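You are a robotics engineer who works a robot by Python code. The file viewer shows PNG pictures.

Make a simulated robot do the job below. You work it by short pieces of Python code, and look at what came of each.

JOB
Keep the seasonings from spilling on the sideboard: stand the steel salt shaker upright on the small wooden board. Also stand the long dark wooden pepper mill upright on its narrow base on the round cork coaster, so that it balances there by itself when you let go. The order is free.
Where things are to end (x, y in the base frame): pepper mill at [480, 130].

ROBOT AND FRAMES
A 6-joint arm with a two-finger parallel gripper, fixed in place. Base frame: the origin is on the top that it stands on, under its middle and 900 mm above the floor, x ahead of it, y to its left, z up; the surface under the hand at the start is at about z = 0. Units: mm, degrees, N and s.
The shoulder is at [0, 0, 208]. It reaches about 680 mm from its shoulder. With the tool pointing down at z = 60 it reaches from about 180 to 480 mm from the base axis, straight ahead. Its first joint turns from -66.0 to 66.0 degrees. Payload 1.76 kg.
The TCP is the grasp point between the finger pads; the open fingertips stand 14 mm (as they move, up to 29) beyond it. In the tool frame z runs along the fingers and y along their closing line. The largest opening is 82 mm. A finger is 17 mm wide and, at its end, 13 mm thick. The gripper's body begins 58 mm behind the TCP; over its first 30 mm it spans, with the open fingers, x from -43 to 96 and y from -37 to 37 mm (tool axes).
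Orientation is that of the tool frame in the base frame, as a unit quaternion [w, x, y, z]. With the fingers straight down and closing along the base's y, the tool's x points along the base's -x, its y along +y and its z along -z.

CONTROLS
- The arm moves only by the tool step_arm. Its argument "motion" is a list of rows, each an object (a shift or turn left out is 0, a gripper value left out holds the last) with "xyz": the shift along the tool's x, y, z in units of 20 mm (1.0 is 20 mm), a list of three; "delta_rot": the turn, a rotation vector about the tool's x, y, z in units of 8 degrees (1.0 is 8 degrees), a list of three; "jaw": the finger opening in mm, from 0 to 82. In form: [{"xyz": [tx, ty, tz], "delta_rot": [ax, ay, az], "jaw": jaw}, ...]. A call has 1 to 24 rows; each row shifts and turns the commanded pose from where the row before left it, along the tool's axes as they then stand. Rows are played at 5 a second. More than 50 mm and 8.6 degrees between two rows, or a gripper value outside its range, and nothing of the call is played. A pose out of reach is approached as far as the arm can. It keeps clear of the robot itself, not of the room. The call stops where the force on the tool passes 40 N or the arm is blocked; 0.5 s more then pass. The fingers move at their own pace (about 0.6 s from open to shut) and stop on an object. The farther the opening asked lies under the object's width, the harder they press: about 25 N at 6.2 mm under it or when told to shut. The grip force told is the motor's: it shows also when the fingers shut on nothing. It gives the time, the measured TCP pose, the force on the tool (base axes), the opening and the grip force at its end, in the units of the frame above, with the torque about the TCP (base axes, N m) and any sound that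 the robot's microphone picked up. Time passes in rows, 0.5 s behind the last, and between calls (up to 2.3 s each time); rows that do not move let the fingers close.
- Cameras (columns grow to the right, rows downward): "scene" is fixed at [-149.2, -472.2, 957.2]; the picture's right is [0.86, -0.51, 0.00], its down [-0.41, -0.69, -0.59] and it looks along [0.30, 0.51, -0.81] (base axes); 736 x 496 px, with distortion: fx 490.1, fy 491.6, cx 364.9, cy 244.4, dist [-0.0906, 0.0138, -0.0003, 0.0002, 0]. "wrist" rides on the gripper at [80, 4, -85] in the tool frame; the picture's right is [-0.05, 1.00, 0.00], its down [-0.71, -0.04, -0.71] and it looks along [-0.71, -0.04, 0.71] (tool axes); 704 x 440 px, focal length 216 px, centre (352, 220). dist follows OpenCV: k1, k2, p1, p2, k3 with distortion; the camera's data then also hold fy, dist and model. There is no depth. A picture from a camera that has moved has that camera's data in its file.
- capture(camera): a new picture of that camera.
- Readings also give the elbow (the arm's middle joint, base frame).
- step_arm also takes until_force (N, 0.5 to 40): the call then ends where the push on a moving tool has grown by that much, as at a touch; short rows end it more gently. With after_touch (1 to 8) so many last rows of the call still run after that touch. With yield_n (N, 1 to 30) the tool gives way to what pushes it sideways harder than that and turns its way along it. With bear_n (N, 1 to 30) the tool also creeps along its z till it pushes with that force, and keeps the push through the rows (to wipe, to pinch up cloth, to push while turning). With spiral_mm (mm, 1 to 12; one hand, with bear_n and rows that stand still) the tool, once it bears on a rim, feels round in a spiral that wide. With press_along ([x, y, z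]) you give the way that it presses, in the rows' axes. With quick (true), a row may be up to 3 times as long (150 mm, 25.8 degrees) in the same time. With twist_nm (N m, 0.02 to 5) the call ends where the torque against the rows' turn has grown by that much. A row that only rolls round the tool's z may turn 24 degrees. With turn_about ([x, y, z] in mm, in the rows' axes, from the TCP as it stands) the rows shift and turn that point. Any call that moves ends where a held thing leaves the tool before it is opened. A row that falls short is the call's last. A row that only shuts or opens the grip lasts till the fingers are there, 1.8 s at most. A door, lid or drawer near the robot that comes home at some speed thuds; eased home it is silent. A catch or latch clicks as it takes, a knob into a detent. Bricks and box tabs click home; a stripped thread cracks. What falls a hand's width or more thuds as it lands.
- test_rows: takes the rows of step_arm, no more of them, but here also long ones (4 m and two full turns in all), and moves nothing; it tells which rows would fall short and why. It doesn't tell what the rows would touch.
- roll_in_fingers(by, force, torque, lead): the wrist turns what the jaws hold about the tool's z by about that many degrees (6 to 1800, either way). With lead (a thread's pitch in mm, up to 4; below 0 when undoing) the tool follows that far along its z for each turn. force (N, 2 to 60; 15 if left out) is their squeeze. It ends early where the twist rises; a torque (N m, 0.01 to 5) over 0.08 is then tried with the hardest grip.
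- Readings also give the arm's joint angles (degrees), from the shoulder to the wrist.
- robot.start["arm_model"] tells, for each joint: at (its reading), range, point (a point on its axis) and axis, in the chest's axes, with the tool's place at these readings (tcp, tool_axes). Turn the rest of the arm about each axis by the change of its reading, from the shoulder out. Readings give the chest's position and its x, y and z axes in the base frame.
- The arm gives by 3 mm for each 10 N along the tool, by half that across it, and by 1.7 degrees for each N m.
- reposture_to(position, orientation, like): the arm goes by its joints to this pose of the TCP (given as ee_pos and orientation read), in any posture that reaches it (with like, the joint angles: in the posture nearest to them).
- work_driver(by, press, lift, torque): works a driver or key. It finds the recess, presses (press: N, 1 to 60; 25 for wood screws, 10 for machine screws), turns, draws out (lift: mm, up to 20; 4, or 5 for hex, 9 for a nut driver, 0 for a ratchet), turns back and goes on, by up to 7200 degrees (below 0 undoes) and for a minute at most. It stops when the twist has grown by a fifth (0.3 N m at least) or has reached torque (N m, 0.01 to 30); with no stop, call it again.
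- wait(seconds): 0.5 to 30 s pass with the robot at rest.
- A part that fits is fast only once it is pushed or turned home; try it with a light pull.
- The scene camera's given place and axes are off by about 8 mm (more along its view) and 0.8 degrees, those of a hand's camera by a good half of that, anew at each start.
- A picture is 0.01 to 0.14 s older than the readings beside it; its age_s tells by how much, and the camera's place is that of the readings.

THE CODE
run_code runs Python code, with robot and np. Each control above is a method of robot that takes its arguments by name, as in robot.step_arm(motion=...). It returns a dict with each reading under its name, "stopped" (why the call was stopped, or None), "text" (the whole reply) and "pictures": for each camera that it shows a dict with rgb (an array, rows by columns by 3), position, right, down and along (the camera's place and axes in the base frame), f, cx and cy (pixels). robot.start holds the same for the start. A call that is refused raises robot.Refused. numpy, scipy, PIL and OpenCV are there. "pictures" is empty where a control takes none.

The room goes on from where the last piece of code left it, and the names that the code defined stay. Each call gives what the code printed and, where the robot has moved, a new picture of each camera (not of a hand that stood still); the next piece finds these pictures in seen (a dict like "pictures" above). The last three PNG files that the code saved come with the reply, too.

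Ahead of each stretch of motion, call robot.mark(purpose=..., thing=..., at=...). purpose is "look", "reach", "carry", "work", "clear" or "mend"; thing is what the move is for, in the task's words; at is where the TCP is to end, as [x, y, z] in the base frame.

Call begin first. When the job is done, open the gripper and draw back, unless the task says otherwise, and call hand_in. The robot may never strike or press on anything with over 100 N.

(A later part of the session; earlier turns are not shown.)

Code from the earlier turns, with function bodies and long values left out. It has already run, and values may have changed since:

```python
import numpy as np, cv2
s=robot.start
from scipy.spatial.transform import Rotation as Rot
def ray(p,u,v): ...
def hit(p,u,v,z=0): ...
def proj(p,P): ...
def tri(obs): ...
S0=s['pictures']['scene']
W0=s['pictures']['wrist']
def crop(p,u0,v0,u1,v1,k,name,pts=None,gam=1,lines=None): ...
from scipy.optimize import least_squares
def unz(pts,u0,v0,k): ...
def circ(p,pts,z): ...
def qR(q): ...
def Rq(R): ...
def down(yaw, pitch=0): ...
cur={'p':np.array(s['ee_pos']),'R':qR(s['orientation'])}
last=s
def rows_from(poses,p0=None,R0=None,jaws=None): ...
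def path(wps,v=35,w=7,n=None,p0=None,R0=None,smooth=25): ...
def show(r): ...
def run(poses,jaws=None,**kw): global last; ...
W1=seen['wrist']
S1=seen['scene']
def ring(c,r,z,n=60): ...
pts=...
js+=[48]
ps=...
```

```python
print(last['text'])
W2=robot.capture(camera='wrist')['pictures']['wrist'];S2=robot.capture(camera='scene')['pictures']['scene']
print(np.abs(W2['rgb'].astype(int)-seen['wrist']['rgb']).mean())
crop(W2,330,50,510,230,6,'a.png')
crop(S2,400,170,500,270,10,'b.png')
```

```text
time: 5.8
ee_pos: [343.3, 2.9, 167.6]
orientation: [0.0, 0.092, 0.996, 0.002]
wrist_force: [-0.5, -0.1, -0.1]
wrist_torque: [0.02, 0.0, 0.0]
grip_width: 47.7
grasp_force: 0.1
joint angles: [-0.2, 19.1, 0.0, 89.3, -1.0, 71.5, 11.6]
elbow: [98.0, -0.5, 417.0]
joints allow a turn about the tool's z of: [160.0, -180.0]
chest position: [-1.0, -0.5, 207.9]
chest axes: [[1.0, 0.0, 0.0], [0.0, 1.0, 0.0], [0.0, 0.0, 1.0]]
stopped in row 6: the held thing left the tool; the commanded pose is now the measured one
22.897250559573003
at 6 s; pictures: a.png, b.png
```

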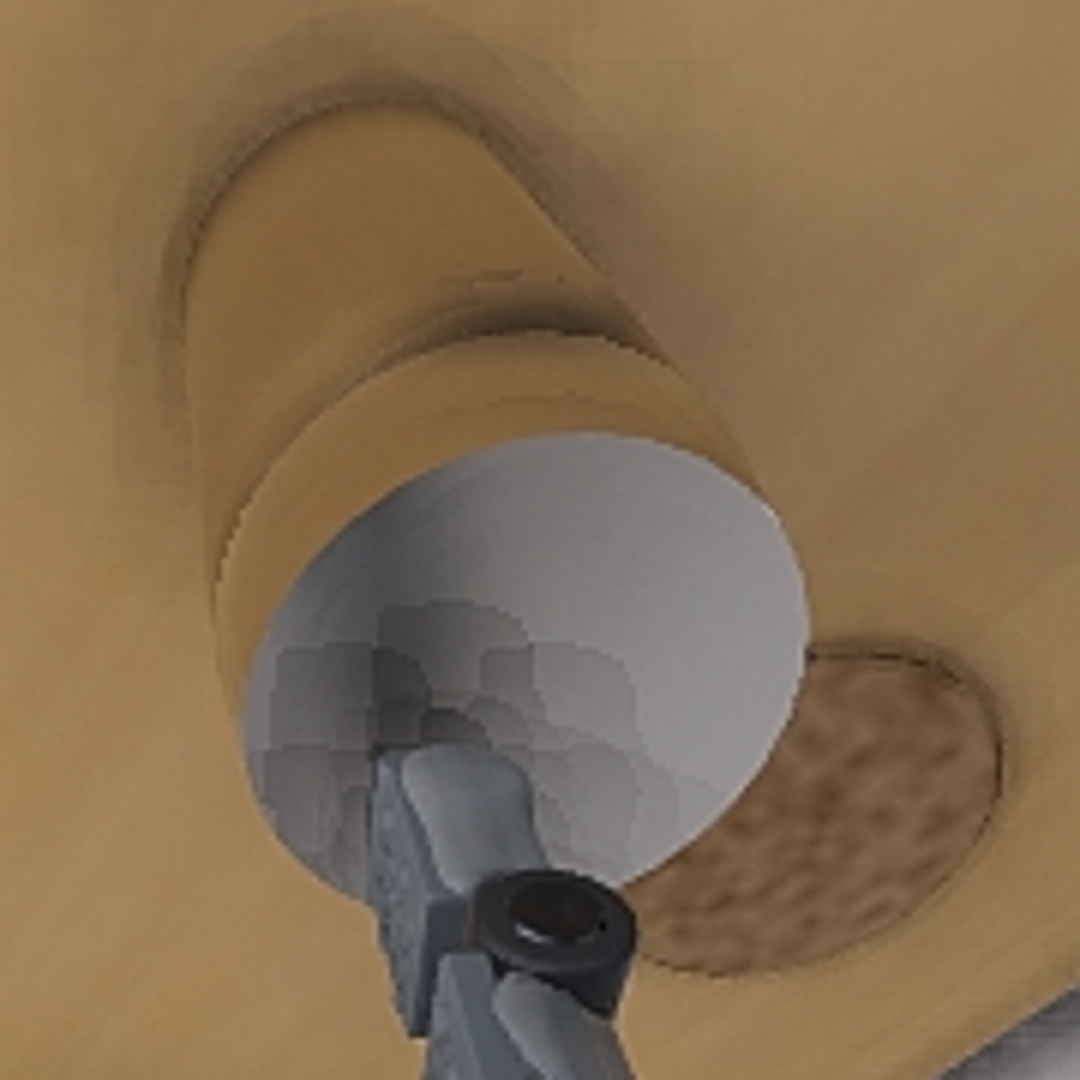

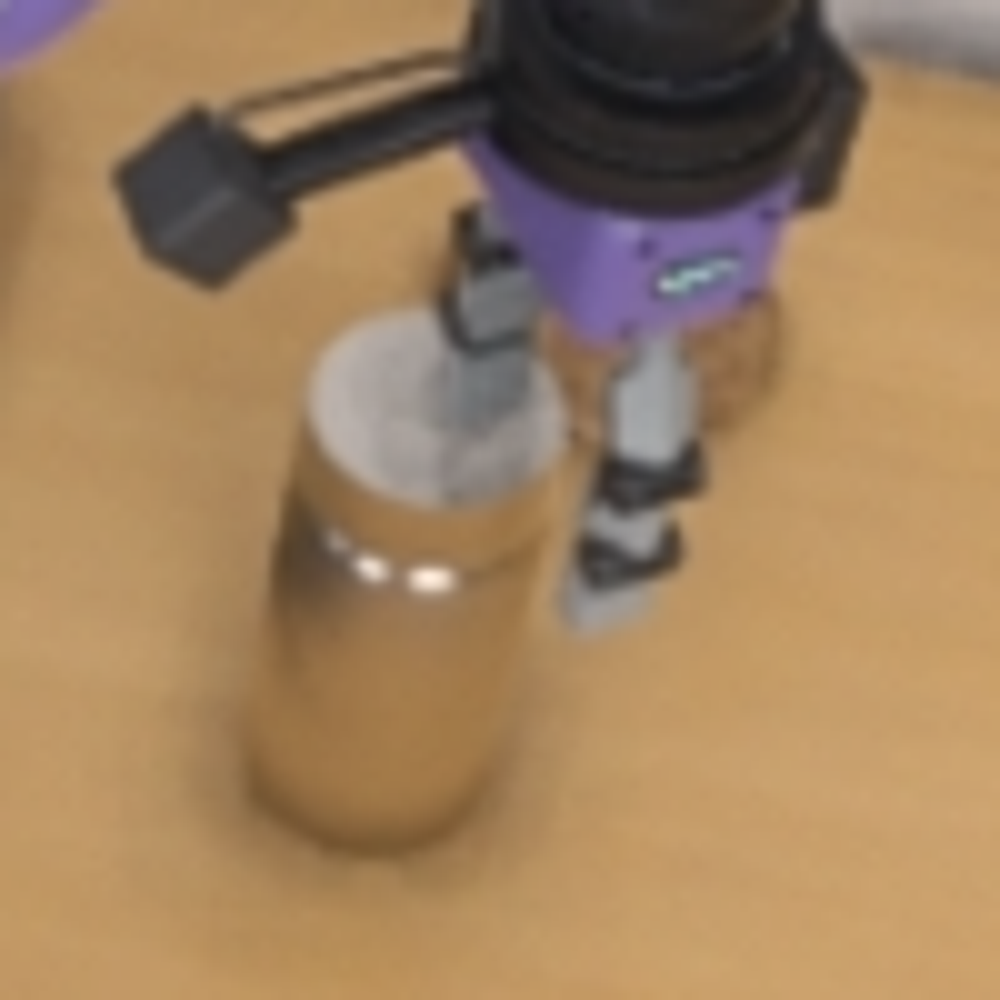

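```python
wt=unz([(590,433),(700,458),(780,525),(808,630),(780,740),(700,835),(630,882),(350,895),(275,830),(245,730),(270,620),(340,530),(450,462)],330,50,6)
wb=unz([(187,290),(210,215),(270,143),(340,105),(400,100),(460,125)],330,50,6)
wk=unz([(222,590),(260,490),(350,400),(450,348),(540,333),(620,345),(680,380)],330,50,6)
print(circ(W2,wb,0),circ(W2,wt,130),circ(W2,wt,128))
for z in (105,110,115):print(z,circ(W2,wk,z))
print([k for k in dir(robot) if not k.startswith('_')])
```

```text
(array([345.5,  44.7,  30.4]), np.float64(0.23806612800918714)) (array([347.7,  45.3,  29.4]), np.float64(0.21626328421400842)) (array([349. ,  45.7,  29.8]), np.float64(0.21981732339077809))
105 (array([349.9,  46. ,  32. ]), np.float64(0.24638245468683806))
110 (array([347. ,  45.2,  30.9]), np.float64(0.2379849608499427))
115 (array([344.1,  44.4,  29.8]), np.float64(0.22958746695086418))
['Refused', 'start']
at 6 s; pictures: none, as the robot has not moved
```

```python
Y=-10.6
ps=path([([346.5,42,166],down(Y)),([346.5,45,150],down(Y)),([346.5,45,82],down(Y))],v=20)
print(np.array([a for a,b in ps]))
js=[82]+[None]*(len(ps)-1)
```

```text
[[344.   10.8 167.6]
 [345.4  26.9 167.3]
 [346.5  40.6 166.3]
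 [346.5  44.9 152.8]
 [346.5  45.  135.1]
 [346.5  45.  117.7]
 [346.5  45.  100.1]
 [346.5  45.   87.3]
 [346.5  45.   82. ]]
at 6 s; pictures: none, as the robot has not moved
```

```python
p1=path([([346.5,45,166],down(Y))],n=6)
p2=path([([346.5,45,82],down(Y))],v=22,p0=p1[-1][0],R0=p1[-1][1])
ps=p1+p2+[p2[-1]]
js=[82]+[None]*(len(ps)-2)+[0]
robot.mark(purpose='mend',thing='steel salt shaker',at=[346.5,45,82])
r=run(ps,js)
```

```text
{'time': 10.1, 'ee_pos': [348.2, 46.6, 86.0], 'orientation': [0.003, 0.091, 0.996, 0.002], 'wrist_force': [-2.6, -1.5, 11.4], 'wrist_torque': [0.17, -0.07, -0.01], 'grip_width': 63.8, 'grasp_force': 23.9, 'joint angles': [-7.5, 27.7, 0.0, 96.7, -0.2, 55.3, 18.0], 'stopped': None}
at 10 s; pictures: scene, wrist
```

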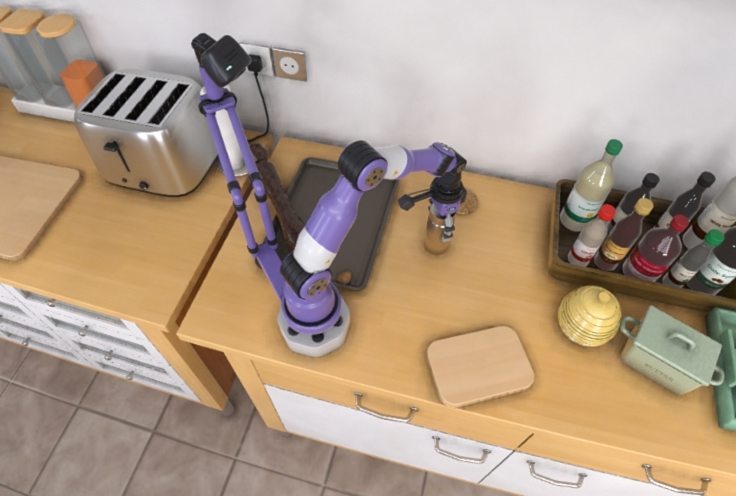

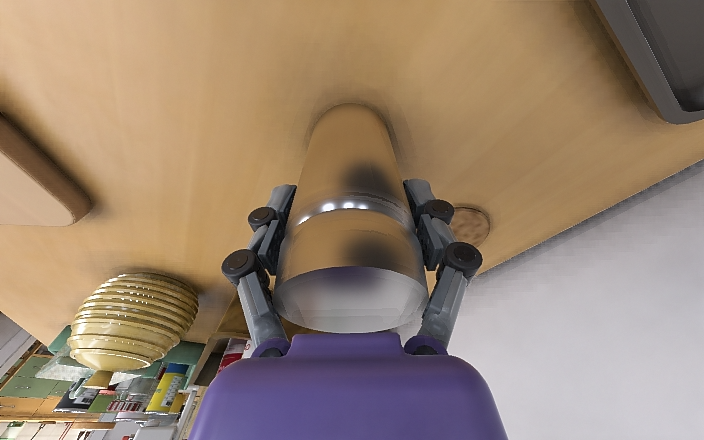

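```python
W3=seen['wrist']
crop(W3,200,150,500,370,4,'a.png',gam=.75)
crop(W2,200,150,500,370,4,'b.png',gam=.75)
crop(W1,170,150,540,370,4,'c.png',gam=.75)
```

```text
at 10 s; pictures: a.png, b.png, c.png
```

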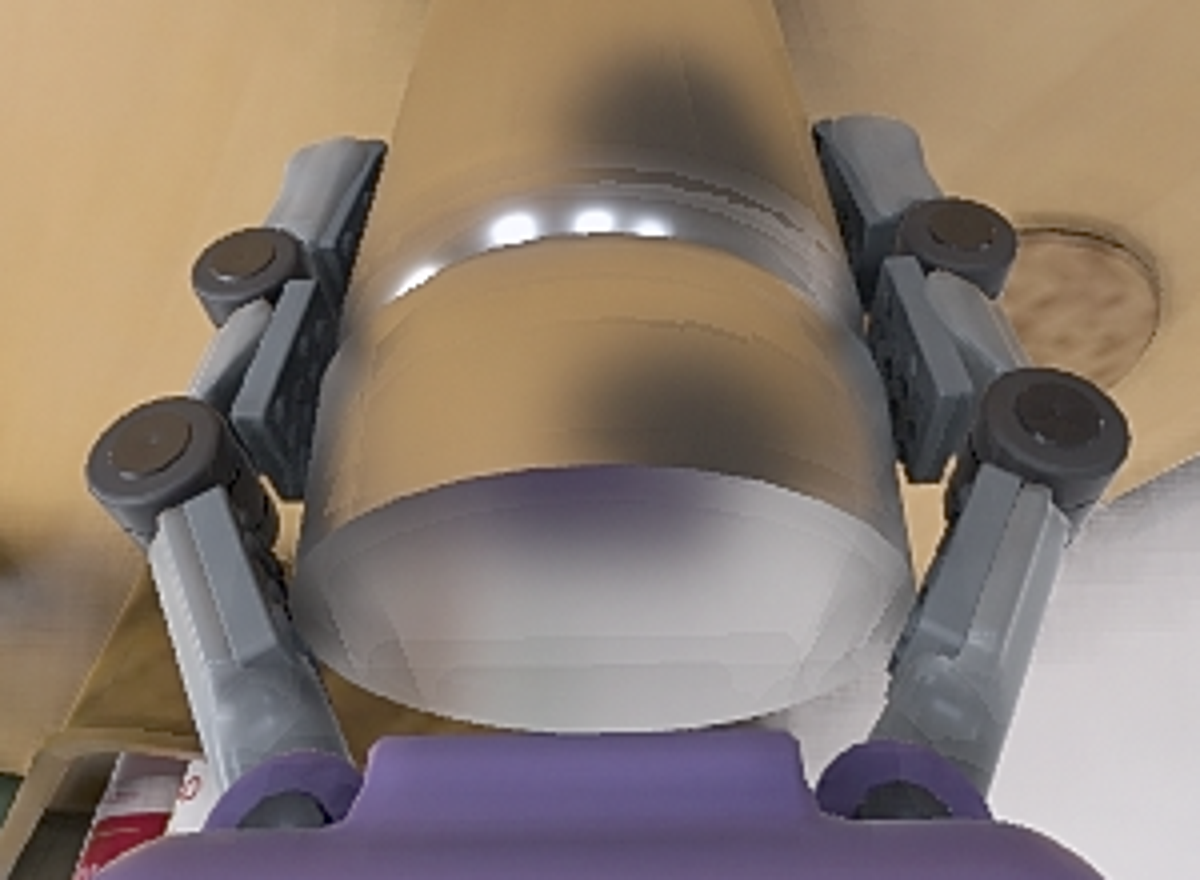

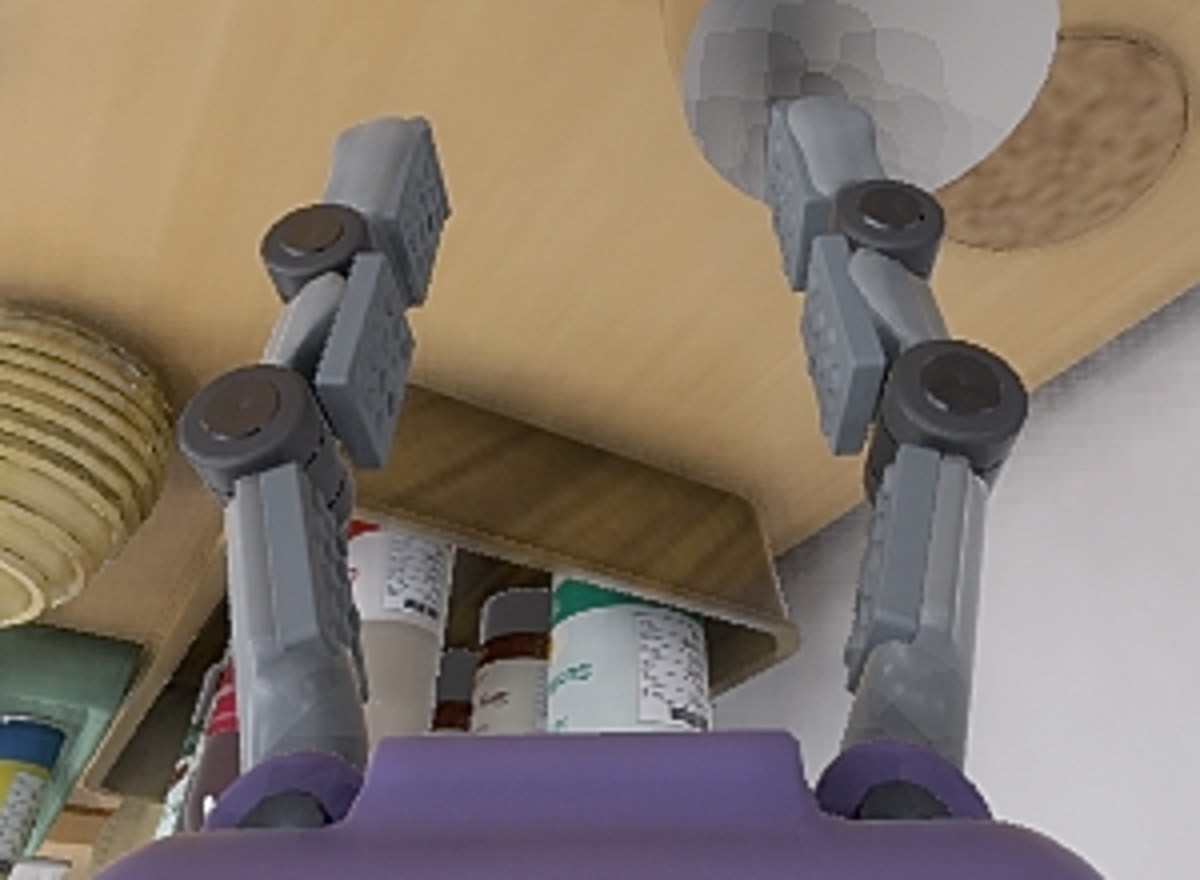

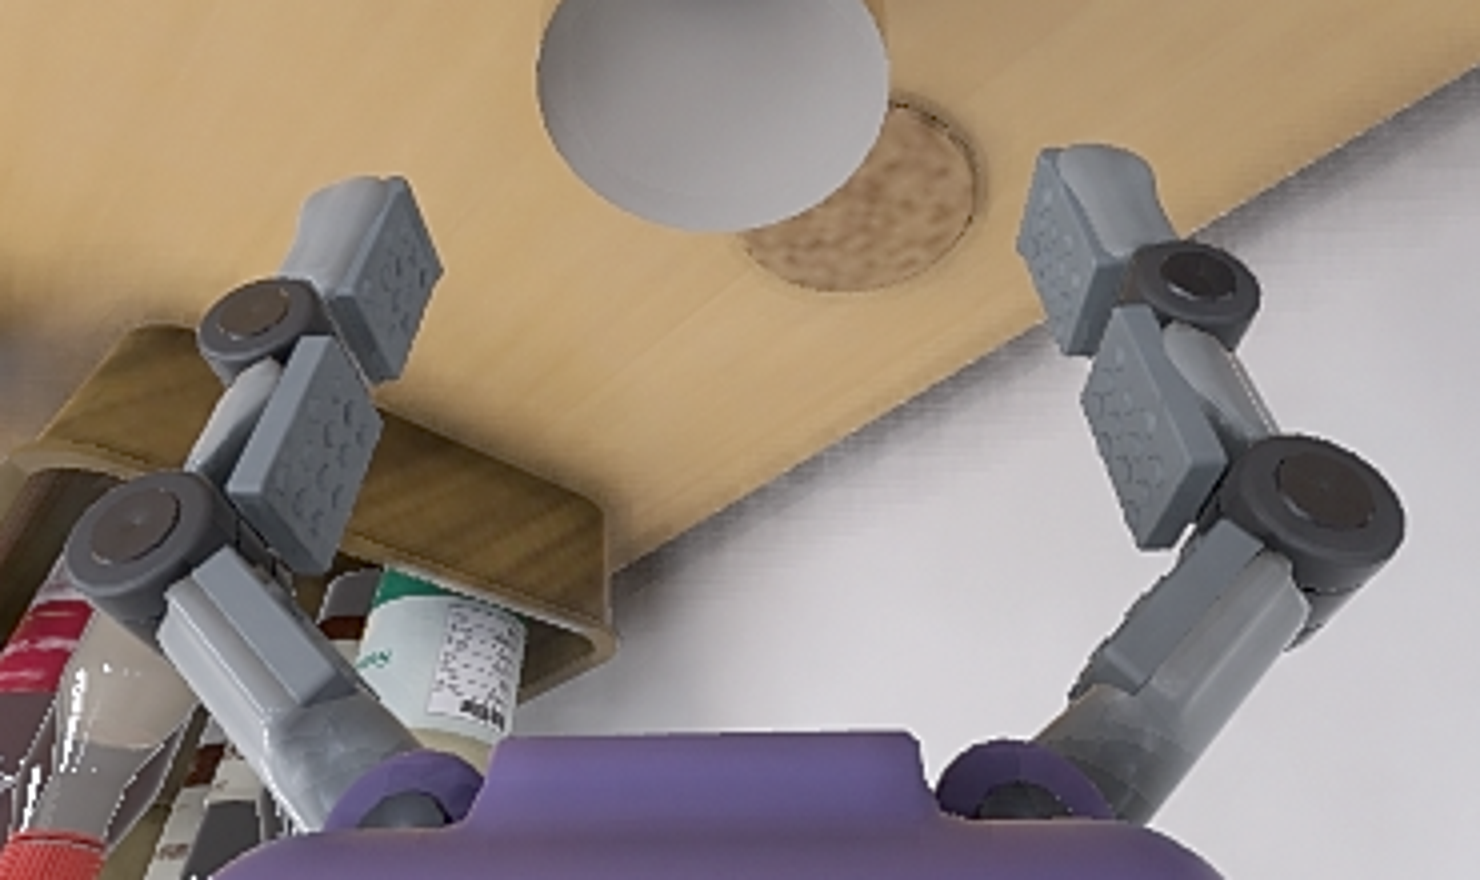

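```python
def intool(p,pose_p,pose_R):
    q=dict(p);Ri=pose_R.inv()
    q['position']=Ri.apply(np.array(p['position'])-pose_p)
    for k in('right','down','along'):q[k]=Ri.apply(p[k])
    return q
T3=intool(W3,np.array(last['ee_pos']),qR(last['orientation']))
print(T3['position'],T3['right']*100,T3['down']*100,T3['along']*100)
def hx(p,u,v,x=8.5):
    o,d=ray(p,u,v);return o+d*(x-o[0])/d[0]
for name,pts,u0 in [('64',[(385,142),(335,245),(318,282),(265,415),(222,488),(282,645),(818,125),(865,230),(888,260),(940,395),(985,465),(920,640)],200),
  ('48',[(428,120),(400,220),(385,255),(350,385),(297,465),(315,640),(775,103),(805,205),(815,238),(850,372),(905,448),(875,620)],200),
  ('81',[(403,180),(355,295),(332,340),(265,490),(232,542),(360,680),(1042,152),(1100,262),(1115,310),(1192,460),(1225,512),(1100,655)],170)]:
    print(name,[hx(T3,*uv)[1:].round(1).tolist() for uv in unz(pts,u0,150,4)])
```

```text
[ 81.1   3.7 -83.2] [-5.1 99.9  0.1] [-70.7  -3.6 -70.6] [-70.5  -3.7  70.8]
64 [[-32.9, 20.1], [-35.2, -1.9], [-35.8, -8.6], [-36.6, -28.4], [-38.4, -37.2], [-28.1, -52.8], [29.5, 19.8], [31.5, -2.9], [33.1, -8.3], [33.8, -28.5], [35.8, -37.0], [25.5, -53.5]]
48 [[-27.3, 25.2], [-27.6, 2.5], [-28.3, -4.2], [-28.3, -24.8], [-31.5, -34.8], [-25.4, -52.5], [24.2, 25.8], [24.9, 2.3], [25.1, -4.0], [25.3, -25.2], [28.8, -34.8], [22.2, -51.8]]
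81 [[-45.7, 12.0], [-45.5, -10.3], [-46.0, -17.5], [-46.2, -37.2], [-47.2, -42.8], [-30.9, -55.7], [42.3, 12.5], [43.6, -9.3], [42.9, -17.0], [44.1, -36.7], [45.0, -42.3], [30.0, -54.8]]
at 10 s; pictures: none, as the robot has not moved
```

```python
ps=path([([346.5,45,104],down(Y))],n=8)
ps+=[ps[-1]]*3
robot.mark(purpose='mend',thing='steel salt shaker',at=[346.5,45,104])
r=run(ps)
print(r['text'])
```

```text
{'time': 12.4, 'ee_pos': [348.0, 45.3, 103.4], 'orientation': [0.001, 0.092, 0.996, 0.0], 'wrist_force': [0.2, -0.1, -2.9], 'wrist_torque': [-0.01, 0.0, -0.03], 'grip_width': 57.3, 'grasp_force': 24.3, 'joint angles': [-7.6, 25.9, 0.0, 94.9, 0.2, 59.1, 18.1], 'stopped': None}
time: 12.4
ee_pos: [348.0, 45.3, 103.4]
orientation: [0.001, 0.092, 0.996, 0.0]
wrist_force: [0.2, -0.1, -2.9]
mean force: [-0.14, -0.06, -2.06]
wrist_torque: [-0.01, 0.0, -0.03]
grip_width: 57.3
grasp_force: 24.3
joint angles: [-7.6, 25.9, 0.0, 94.9, 0.2, 59.1, 18.1]
elbow: [123.8, 17.8, 405.0]
joints allow a turn about the tool's z of: [150.0, -190.0]
chest position: [-1.0, -0.5, 207.9]
chest axes: [[1.0, 0.0, 0.0], [0.0, 1.0, 0.0], [0.0, 0.0, 1.0]]
at 12 s; pictures: scene, wrist
```

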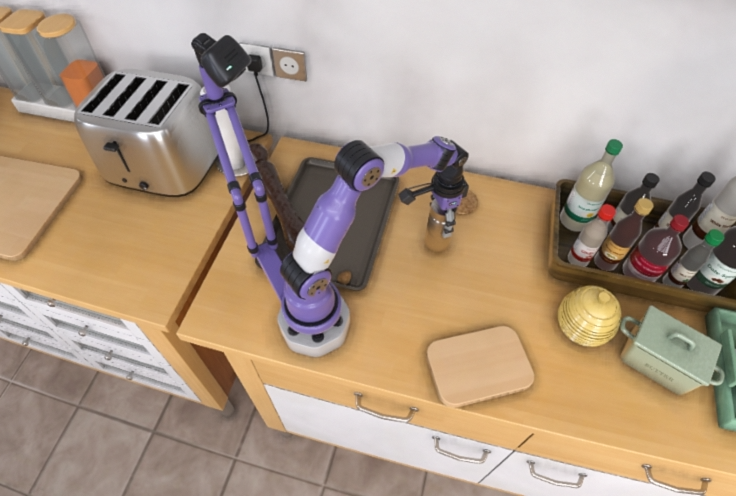

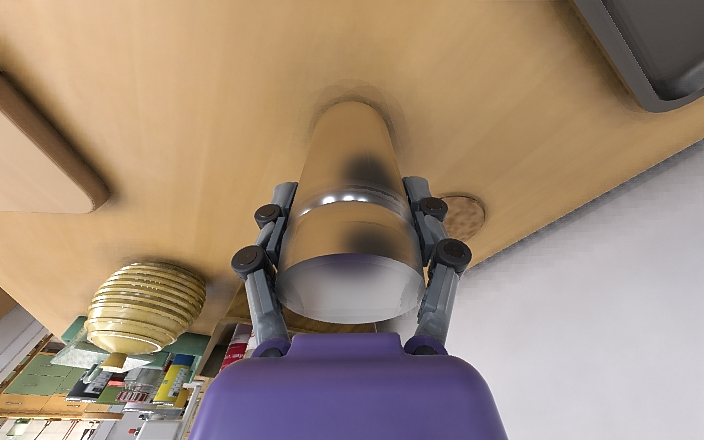

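```python
W4=seen['wrist']
crop(W4,230,80,470,340,4,'a.png',np.r_[proj(W4,ring((347.5,45),29.4,143)),proj(W4,ring((347.5,45),30,13))])
W4b=robot.capture(camera='wrist')['pictures']['wrist']
crop(W4b,230,80,470,340,4,'b.png',np.r_[proj(W4b,ring((347.5,45),29.4,130)),proj(W4b,ring((347.5,45),30,0))])
```

```text
at 12 s; pictures: a.png, b.png
```

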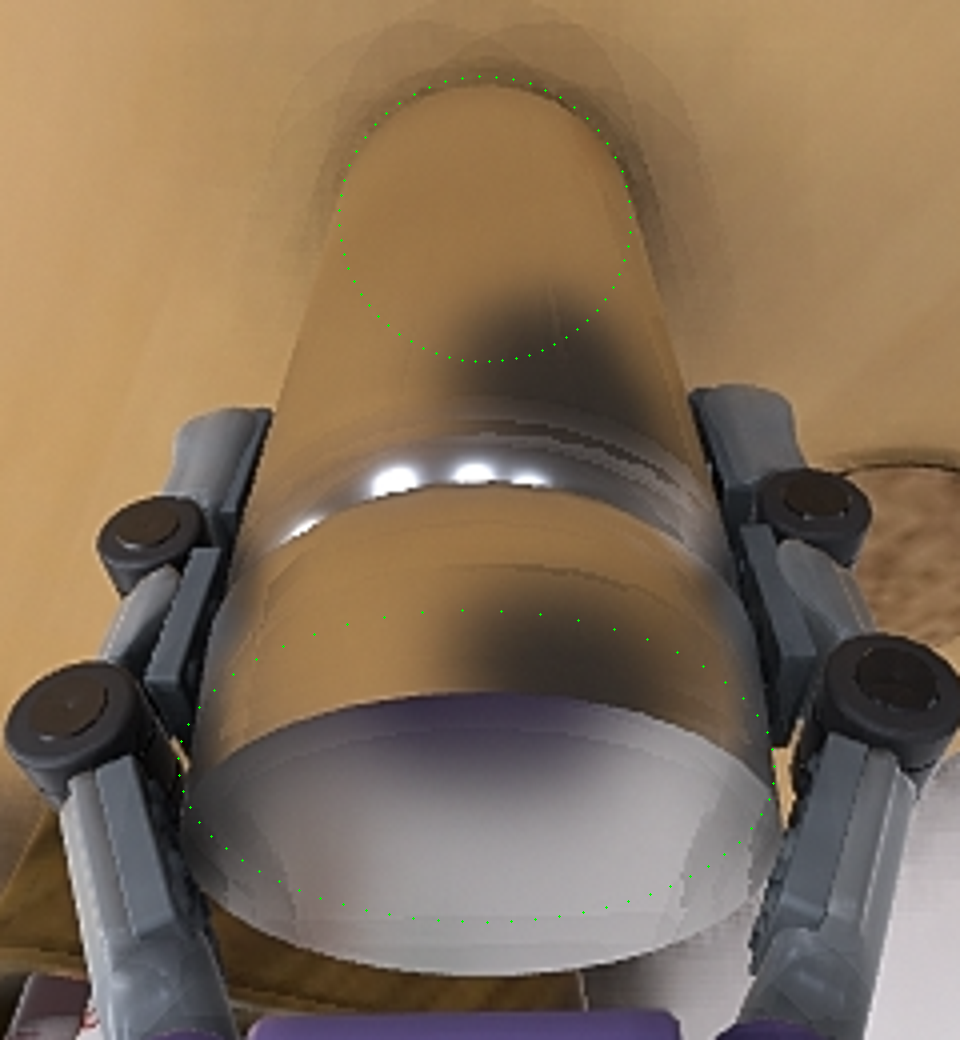

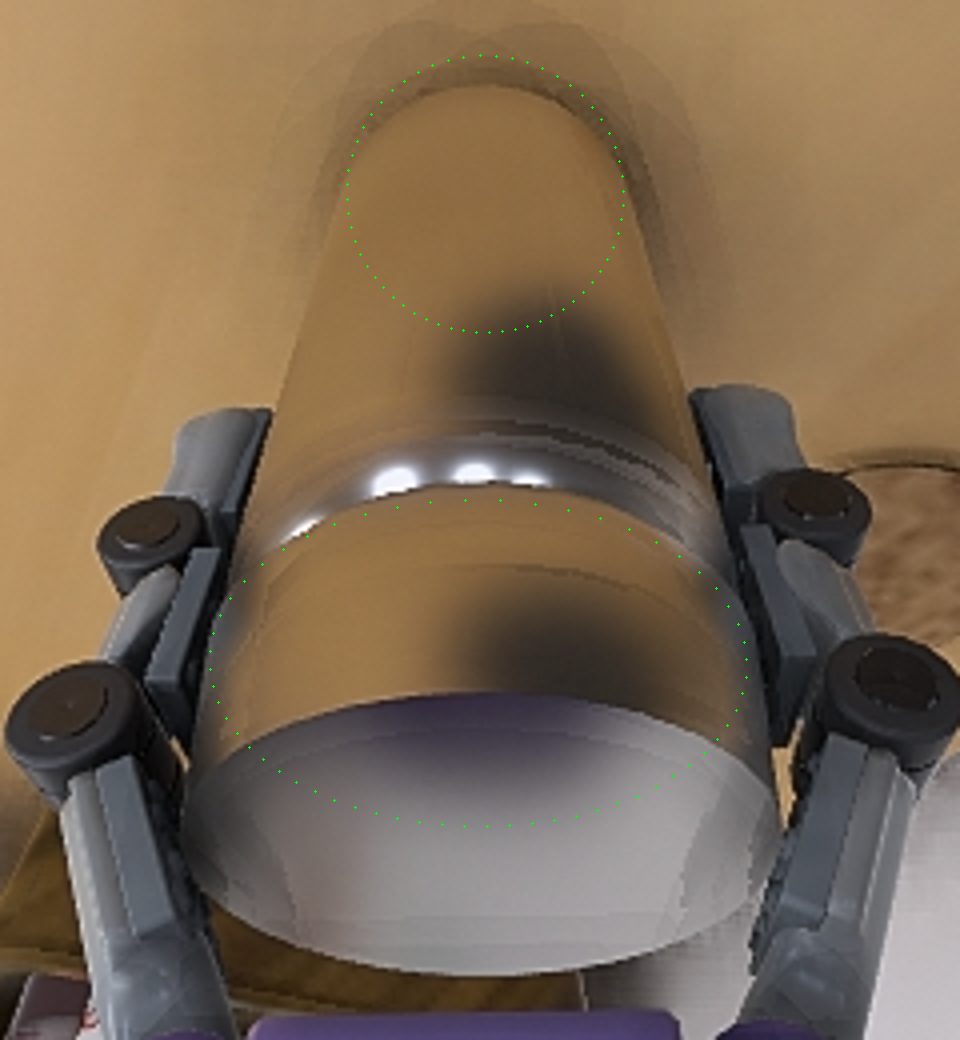

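```python
crop(W2,0,0,220,200,5,'a.png')
crop(W0,20,0,220,160,5,'b.png')
crop(S0,415,315,545,415,8,'c.png')
```

```text
at 12 s; pictures: a.png, b.png, c.png
```

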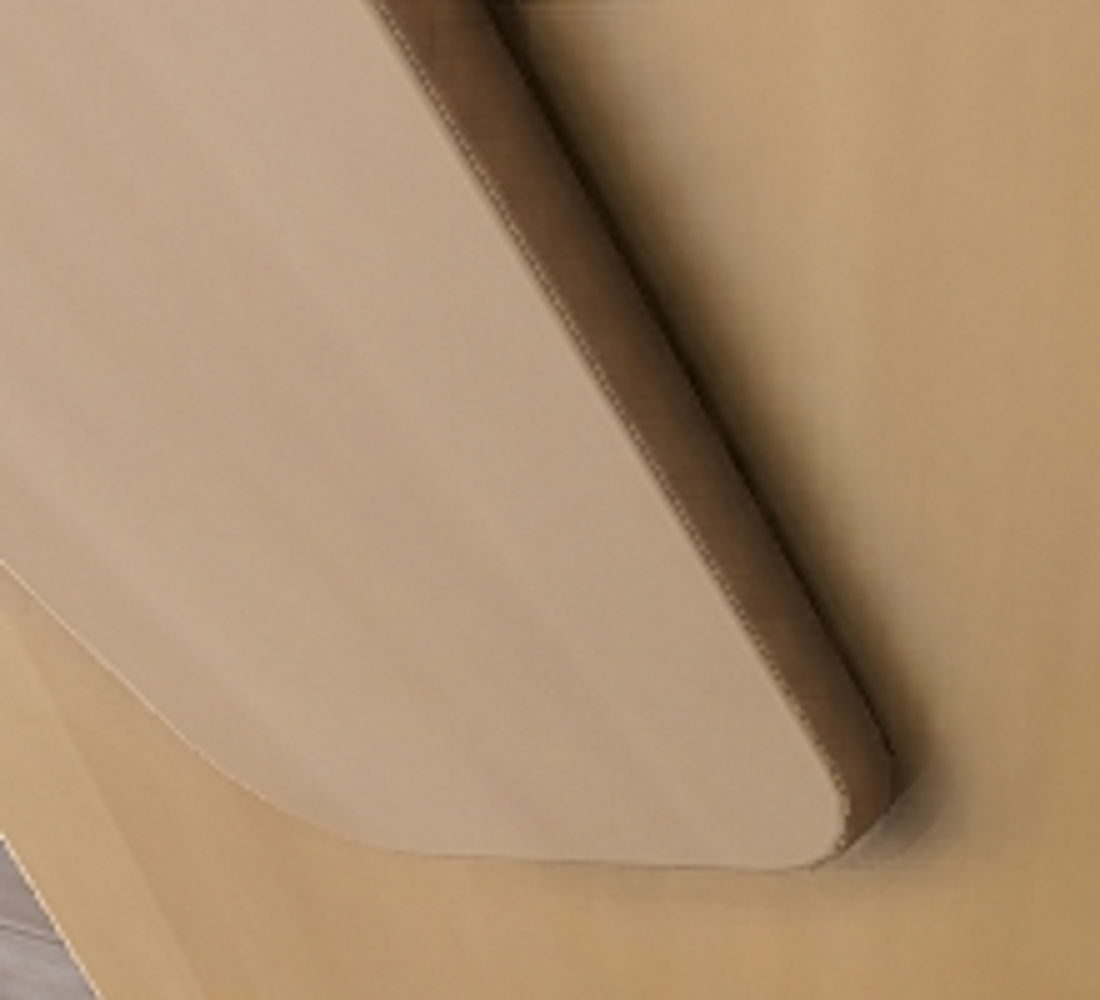

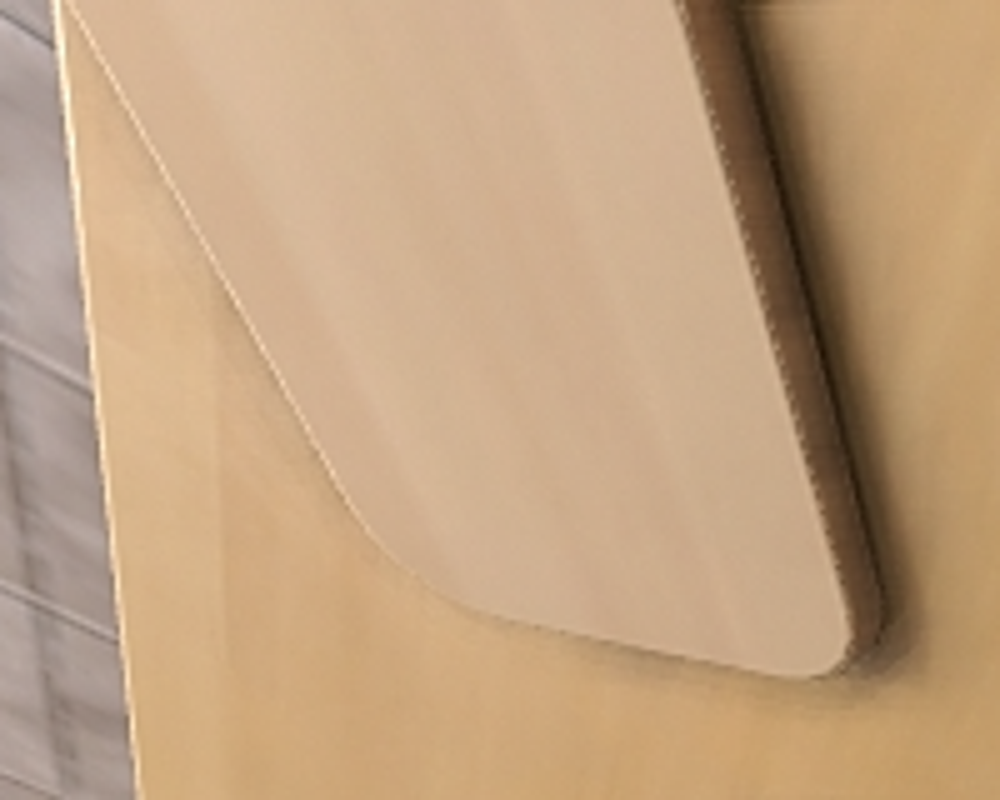

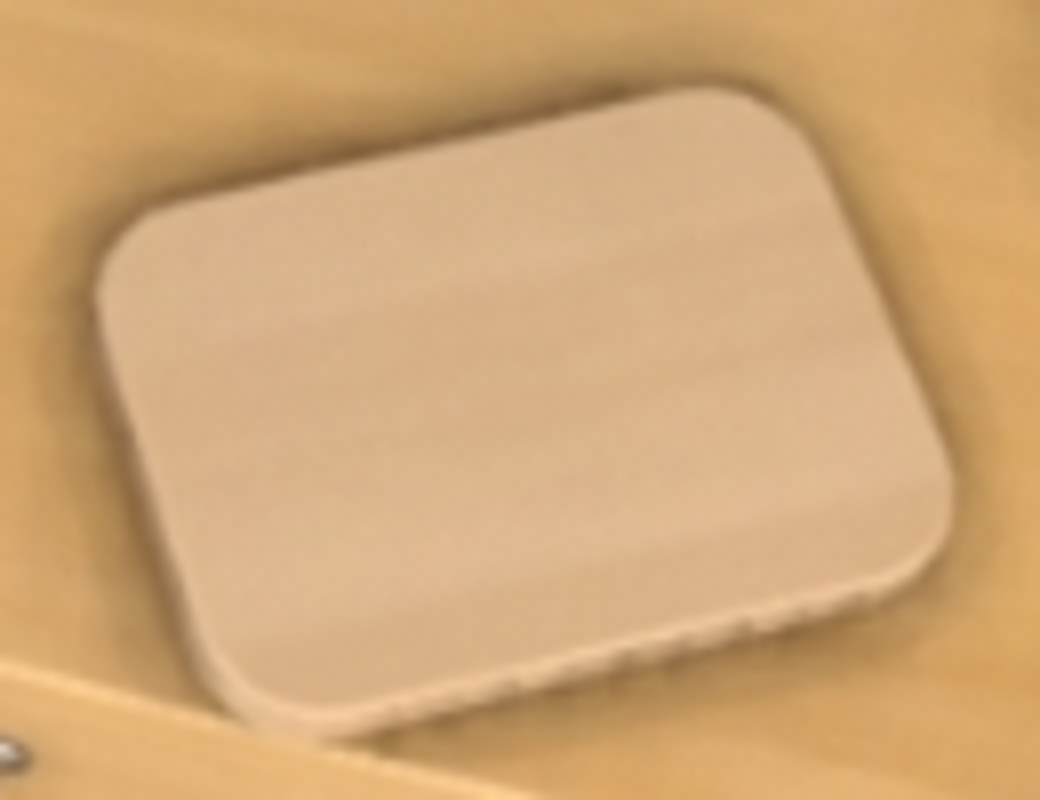

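```python
def edgeh(p,bot,top):
    A,B=[hit(p,*uv,0) for uv in bot];n=np.cross(B-A,[0,0,1]);n/=np.linalg.norm(n);out=[]
    for uv in top:
        o,d=ray(p,*uv);out.append(o+d*((A-o)@n)/(d@n))
    return A,B,out
print(edgeh(W2,unz([(490,10),(860,690)],0,0,5),unz([(385,20),(780,690)],0,0,5)))
print(edgeh(W0,unz([(735,20),(872,560)],20,0,5),unz([(685,20),(830,550)],20,0,5)))
print([hit(W0,*uv,16) for uv in unz([(70,15),(340,490),(530,622),(760,672)],20,0,5)])
print(hit(S0,*unz([(525,392)],415,315,8)[0],16))
print([hit(S0,*uv,16) for uv in unz([(200,198),(640,97),(830,180),(940,440),(870,580),(370,700),(195,620),(105,330)],415,315,8)])
```

```text
(array([ 215.4, -178. ,    0. ]), array([ 324.2, -211.1,    0. ]), [array([ 216.5, -178.3,   20.2]), array([ 315.2, -208.4,   21.1])])
(array([ 198.6, -172.5,    0. ]), array([ 324.2, -211. ,    0. ]), [array([ 198.6, -172.5,   19.7]), array([ 314.6, -208. ,   20.5])])
[array([ 189.5, -321.3,   16. ]), array([ 290.9, -351.1,   16. ]), array([ 332.1, -324.4,   16. ]), array([ 352.6, -258.8,   16. ])]
[ 250.2 -259.1   16. ]
[array([ 210.3, -172.2,   16. ]), array([ 328.5, -209.2,   16. ]), array([ 356.4, -254.5,   16. ]), array([ 333., -325.,   16.]), array([ 293.3, -343.7,   16. ]), array([ 168.3, -302.6,   16. ]), array([ 143.4, -264. ,   16. ]), array([ 167.9, -189.7,   16. ])]
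at 12 s; pictures: none, as the robot has not moved
```

```python
ps=path([([346,25,118],down(-13)),([337,-60,130],down(-23)),([300,-175,132],down(-37)),([252,-252,128],down(-45)),([245,-260,122],down(-45))],v=20)
print(len(ps),robot.test_rows(motion=rows_from(ps))['text'])
robot.mark(purpose='carry',thing='steel salt shaker',at=[245,-260,110])
r=run(ps)
```

```text
19 every row is in reach
{'time': 16.6, 'ee_pos': [246.9, -259.9, 118.3], 'orientation': [-0.001, 0.38, 0.925, -0.001], 'wrist_force': [-1.2, 1.0, -3.3], 'wrist_torque': [0.02, 0.0, 0.02], 'grip_width': 57.3, 'grasp_force': 24.5, 'joint angles': [46.4, 26.4, 0.0, 90.2, 0.2, 63.6, -1.8], 'stopped': None}
at 17 s; pictures: scene, wrist
```

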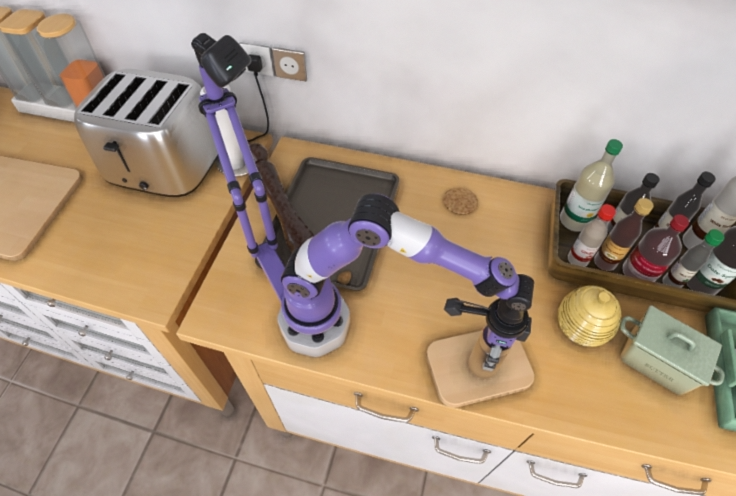

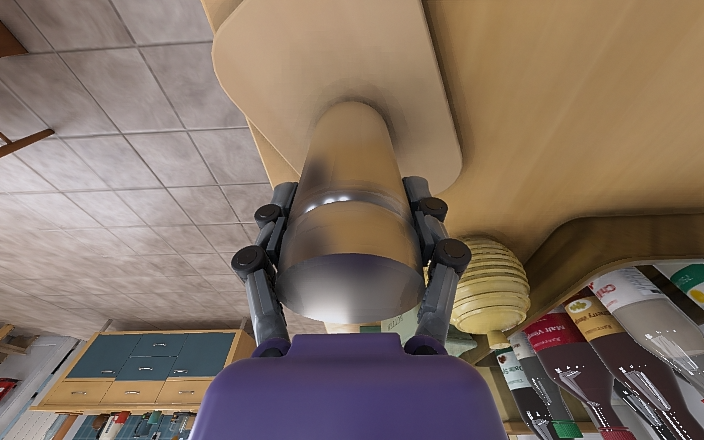

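```python
cur['p']=np.array(last['ee_pos']);cur['R']=qR(last['orientation'])
ps=path([(cur['p']+[0,0,-14],down(-44.7))],n=5)
robot.mark(purpose='carry',thing='steel salt shaker',at=[247,-260,110])
r=run(ps,until_force=3)
crop(r['pictures']['scene'] if 'scene' in r['pictures'] else seen['scene'],230,130,370,300,8,'b.png',gam=.6)
```

```text
{'time': 18.0, 'ee_pos': [245.6, -259.0, 109.9], 'orientation': [0.0, 0.381, 0.924, 0.002], 'wrist_force': [-0.4, -0.9, -2.4], 'wrist_torque': [0.0, 0.0, -0.03], 'grip_width': 57.3, 'grasp_force': 24.8, 'joint angles': [46.8, 26.9, 0.0, 91.6, -0.6, 61.5, -1.5], 'stopped': "stopped in row 5: the force on the tool changed by as much as was asked; the commanded pose now lies on the row's line, as far along as the tool got"}
  > stopped in row 5: the force on the tool changed by as much as was asked; the commanded pose now lies on the row's line, as far along as the tool got
at 18 s; pictures: scene, wrist, b.png
```

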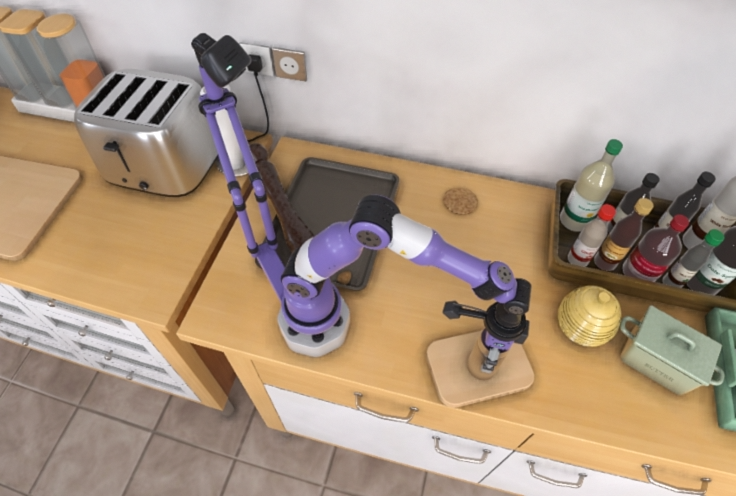

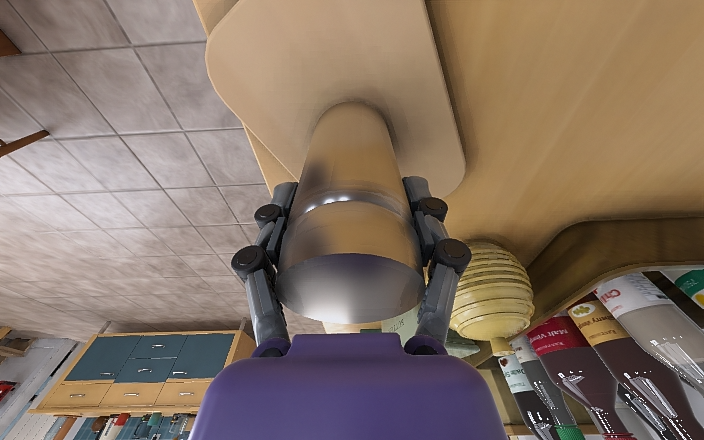

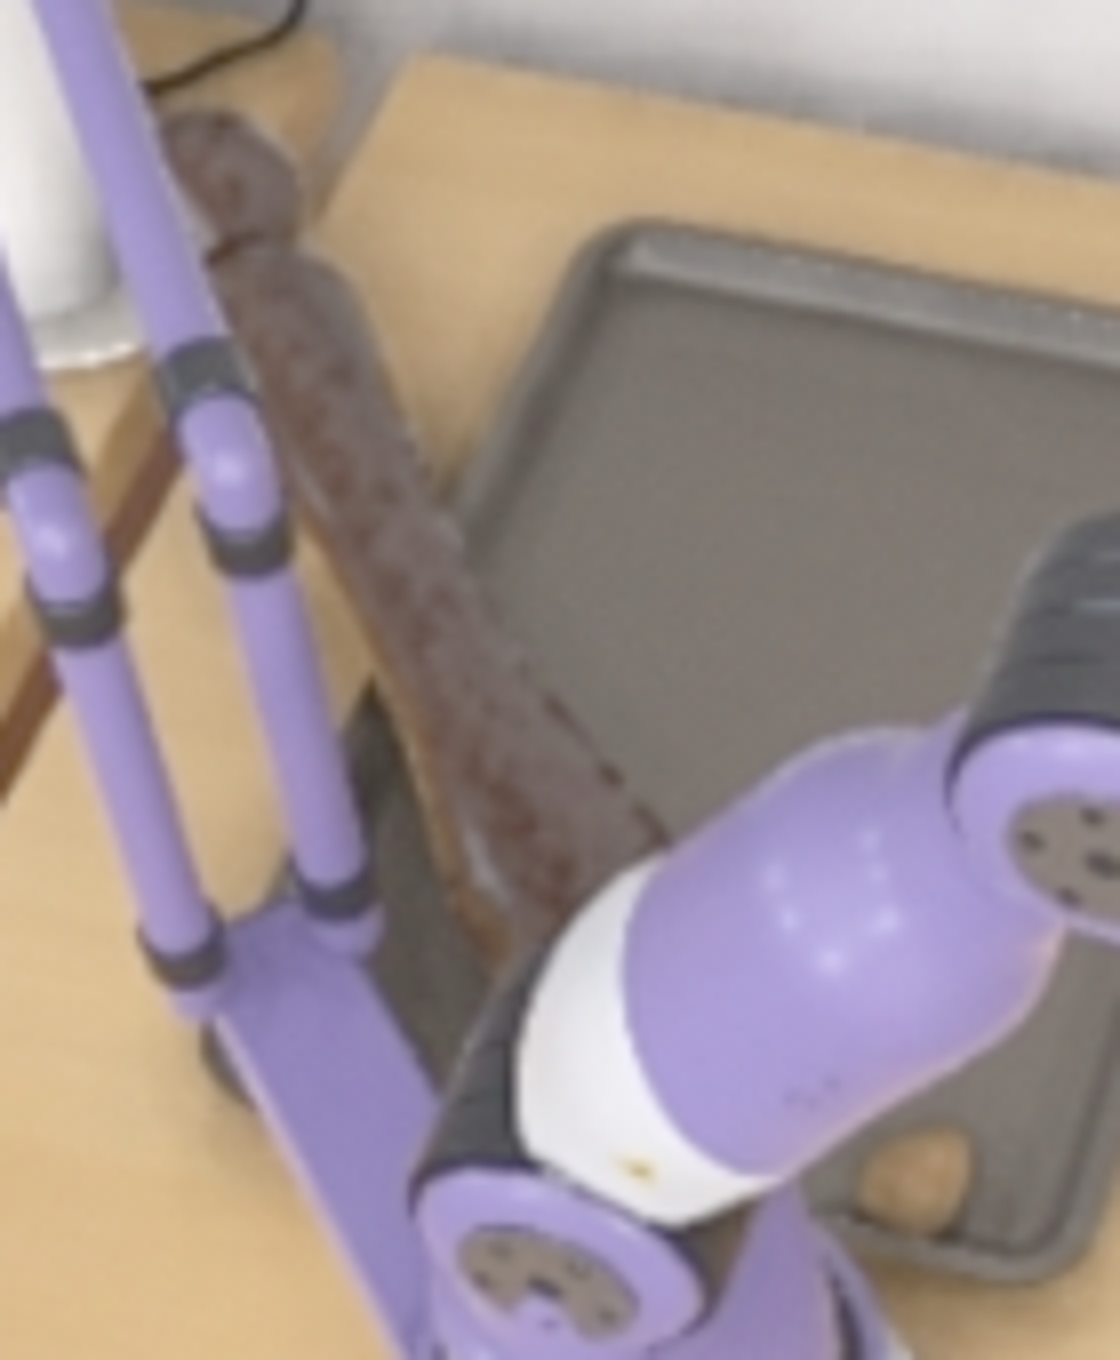

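```python
am=s['arm_model'];CH=np.array(s['chest position'])
AT=np.array(am['at']);RG=np.array(am['range']);PT=np.array(am['point']);AX=np.array(am['axis'])
def fk(q,full=False):
    R=Rot.identity();t=np.zeros(3);pts=[]
    for i in range(7):
        pts.append(R.apply(PT[i])+t+CH)
        if i==2:continue
        Ri=Rot.from_rotvec(np.radians(q[i]-AT[i])*AX[i]/np.linalg.norm(AX[i]))
        ti=PT[i]-Ri.apply(PT[i])
        t=R.apply(ti)+t;R=R*Ri
    P=R.apply(am['tcp'])+t+CH;Q=R*Rot.from_matrix(np.array(am['tool_axes']).T)
    return (P,Q,np.array(pts)) if full else (P,Q)
IDX=[0,1,3,4,5,6]
def ik(P,Q,q0):
    def f(x):
        q=np.zeros(7);q[IDX]=x;p,R=fk(q)
        return np.r_[p-P,np.degrees((R*Q.inv()).as_rotvec())*3]
    x0=np.clip(np.array(q0,float)[IDX],RG[IDX,0]+.01,RG[IDX,1]-.01)
    r=least_squares(f,x0,bounds=(RG[IDX,0],RG[IDX,1]));q=np.zeros(7);q[IDX]=r.x
    return q,float(np.linalg.norm(r.fun))
print(fk(last['joint angles'])[0],last['ee_pos'])
S5=seen['scene']
for z in (50,100,150):print('mast',z,hit(S5,252,250,z),hit(S5,272,243,z))
for z in (20,50,80):print('mill',z,hit(S5,*unz([(232,180)],230,130,8)[0],z),hit(S5,*unz([(420,620)],230,130,8)[0],z),hit(S5,*unz([(565,900)],230,130,8)[0],z))
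for P,Q in [([190,240,280],down(95)),([190,240,280],down(100,-10)),([480,130,200],down(15,90)),([480,130,150],down(15,90)),([480,130,250],down(15,90))]:
    print(P,ik(np.array(P),Q,[-20,20,0,90,0,60,0]))
```

```text
[ 244.9 -260.1  110.5] [245.6, -259.0, 109.9]
mast 50 [-41.5 214.9  50. ] [  6.3 209.6  50. ]
mast 100 [-47.4 177.1 100. ] [ -2.3 172.  100. ]
mast 150 [-53.3 139.2 150. ] [-10.8 134.4 150. ]
mill 20 [107.2 537.3  20. ] [ 79.4 322.   20. ] [ 70.5 200.5  20. ]
mill 50 [ 99. 505.  50.] [ 72.1 296.5  50. ] [ 63.5 179.   50. ]
mill 80 [ 90.8 472.7  80. ] [ 64.8 271.1  80. ] [ 56.5 157.4  80. ]
[190, 240, 280] (array([-51.5,   8.9,   0. ,  77. ,  -0. ,  94.1, -43.4]), 1.4438367576655443e-13)
[190, 240, 280] (array([-51.3,  17. ,   0. ,  66.9, -30.7, 104.8, -18.3]), 2.8522271708876326e-13)
[480, 130, 200] (array([-15.4,  31.6,   0. , 113.8,   0.7, -55.4,   0.6]), 2.1303819133759487e-12)
[480, 130, 150] (array([-15.5,  41.8,   0. , 112.1,   1.1, -63.9,   1. ]), 3.244860921715834e-13)
[480, 130, 250] (array([-15.4,  22.7,   0. , 112.9,   0.6, -45.6,   0.4]), 4.730800094683712e-13)
at 18 s; pictures: none, as the robot has not moved
```

```python
p0=cur['p'].copy()
pa=[(p0+[0,0,-1],cur['R'])]
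pb=[pa[0]]
pc=path([(p0+[0,0,85],down(-44.7))],v=30,p0=pa[0][0],R0=pa[0][1])
robot.mark(purpose='clear',thing='steel salt shaker',at=list(p0+[0,0,85]))
r=run(pa+pb+pc,[None,82]+[None]*len(pc))
ps=path([([300,-150,240],down(-20)),([315,30,275],down(25)),([260,170,290],down(62)),([190,240,290],down(90))],v=42,w=7.6)
print(len(ps),robot.test_rows(motion=rows_from(ps))['text'])
robot.mark(purpose='reach',thing='pepper mill',at=[190,240,290])
r=run(ps)
```

```text
{'time': 20.4, 'ee_pos': [245.8, -258.6, 195.8], 'orientation': [0.0, 0.381, 0.925, 0.002], 'wrist_force': [1.0, -0.3, 0.3], 'wrist_torque': [-0.02, 0.0, -0.02], 'grip_width': 81.9, 'grasp_force': 0.0, 'joint angles': [46.9, 21.3, 0.0, 79.7, -1.5, 79.0, -0.6], 'stopped': None}
20 every row is in reach
{'time': 24.8, 'ee_pos': [191.3, 239.4, 290.2], 'orientation': [-0.003, 0.707, -0.707, 0.002], 'wrist_force': [0.2, 0.6, 0.1], 'wrist_torque': [-0.01, 0.01, 0.01], 'grip_width': 81.9, 'grasp_force': 0.0, 'joint angles': [-51.3, 8.8, 0.0, 74.6, -2.0, 96.4, -36.7], 'stopped': None}
at 25 s; pictures: scene, wrist
```

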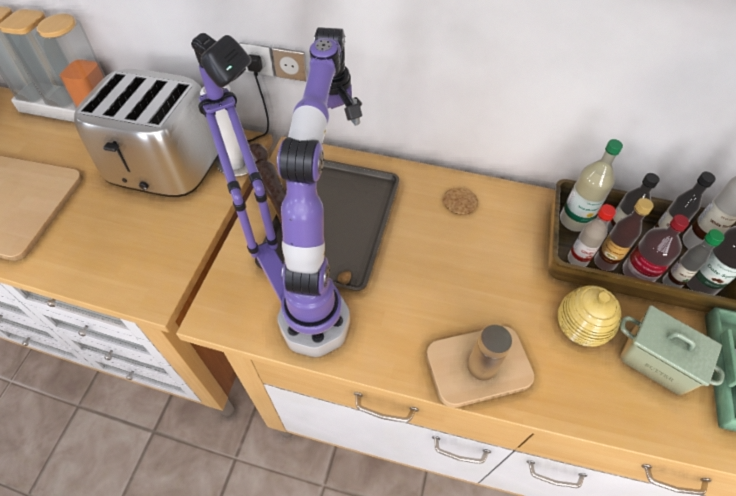

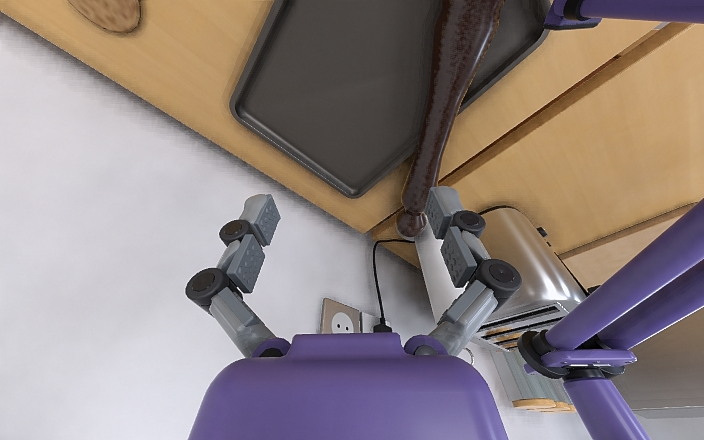

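```python
W6=seen['wrist'];S6=seen['scene']
crop(W6,360,0,560,260,5,'a.png',gam=.6)
crop(W6,440,0,704,440,3,'b.png',gam=.7)
crop(S6,180,20,380,360,4,'c.png',gam=.7)
print(W6['position'])
```

```text
[186.6 160.7 374.2]
at 25 s; pictures: a.png, b.png, c.png
```

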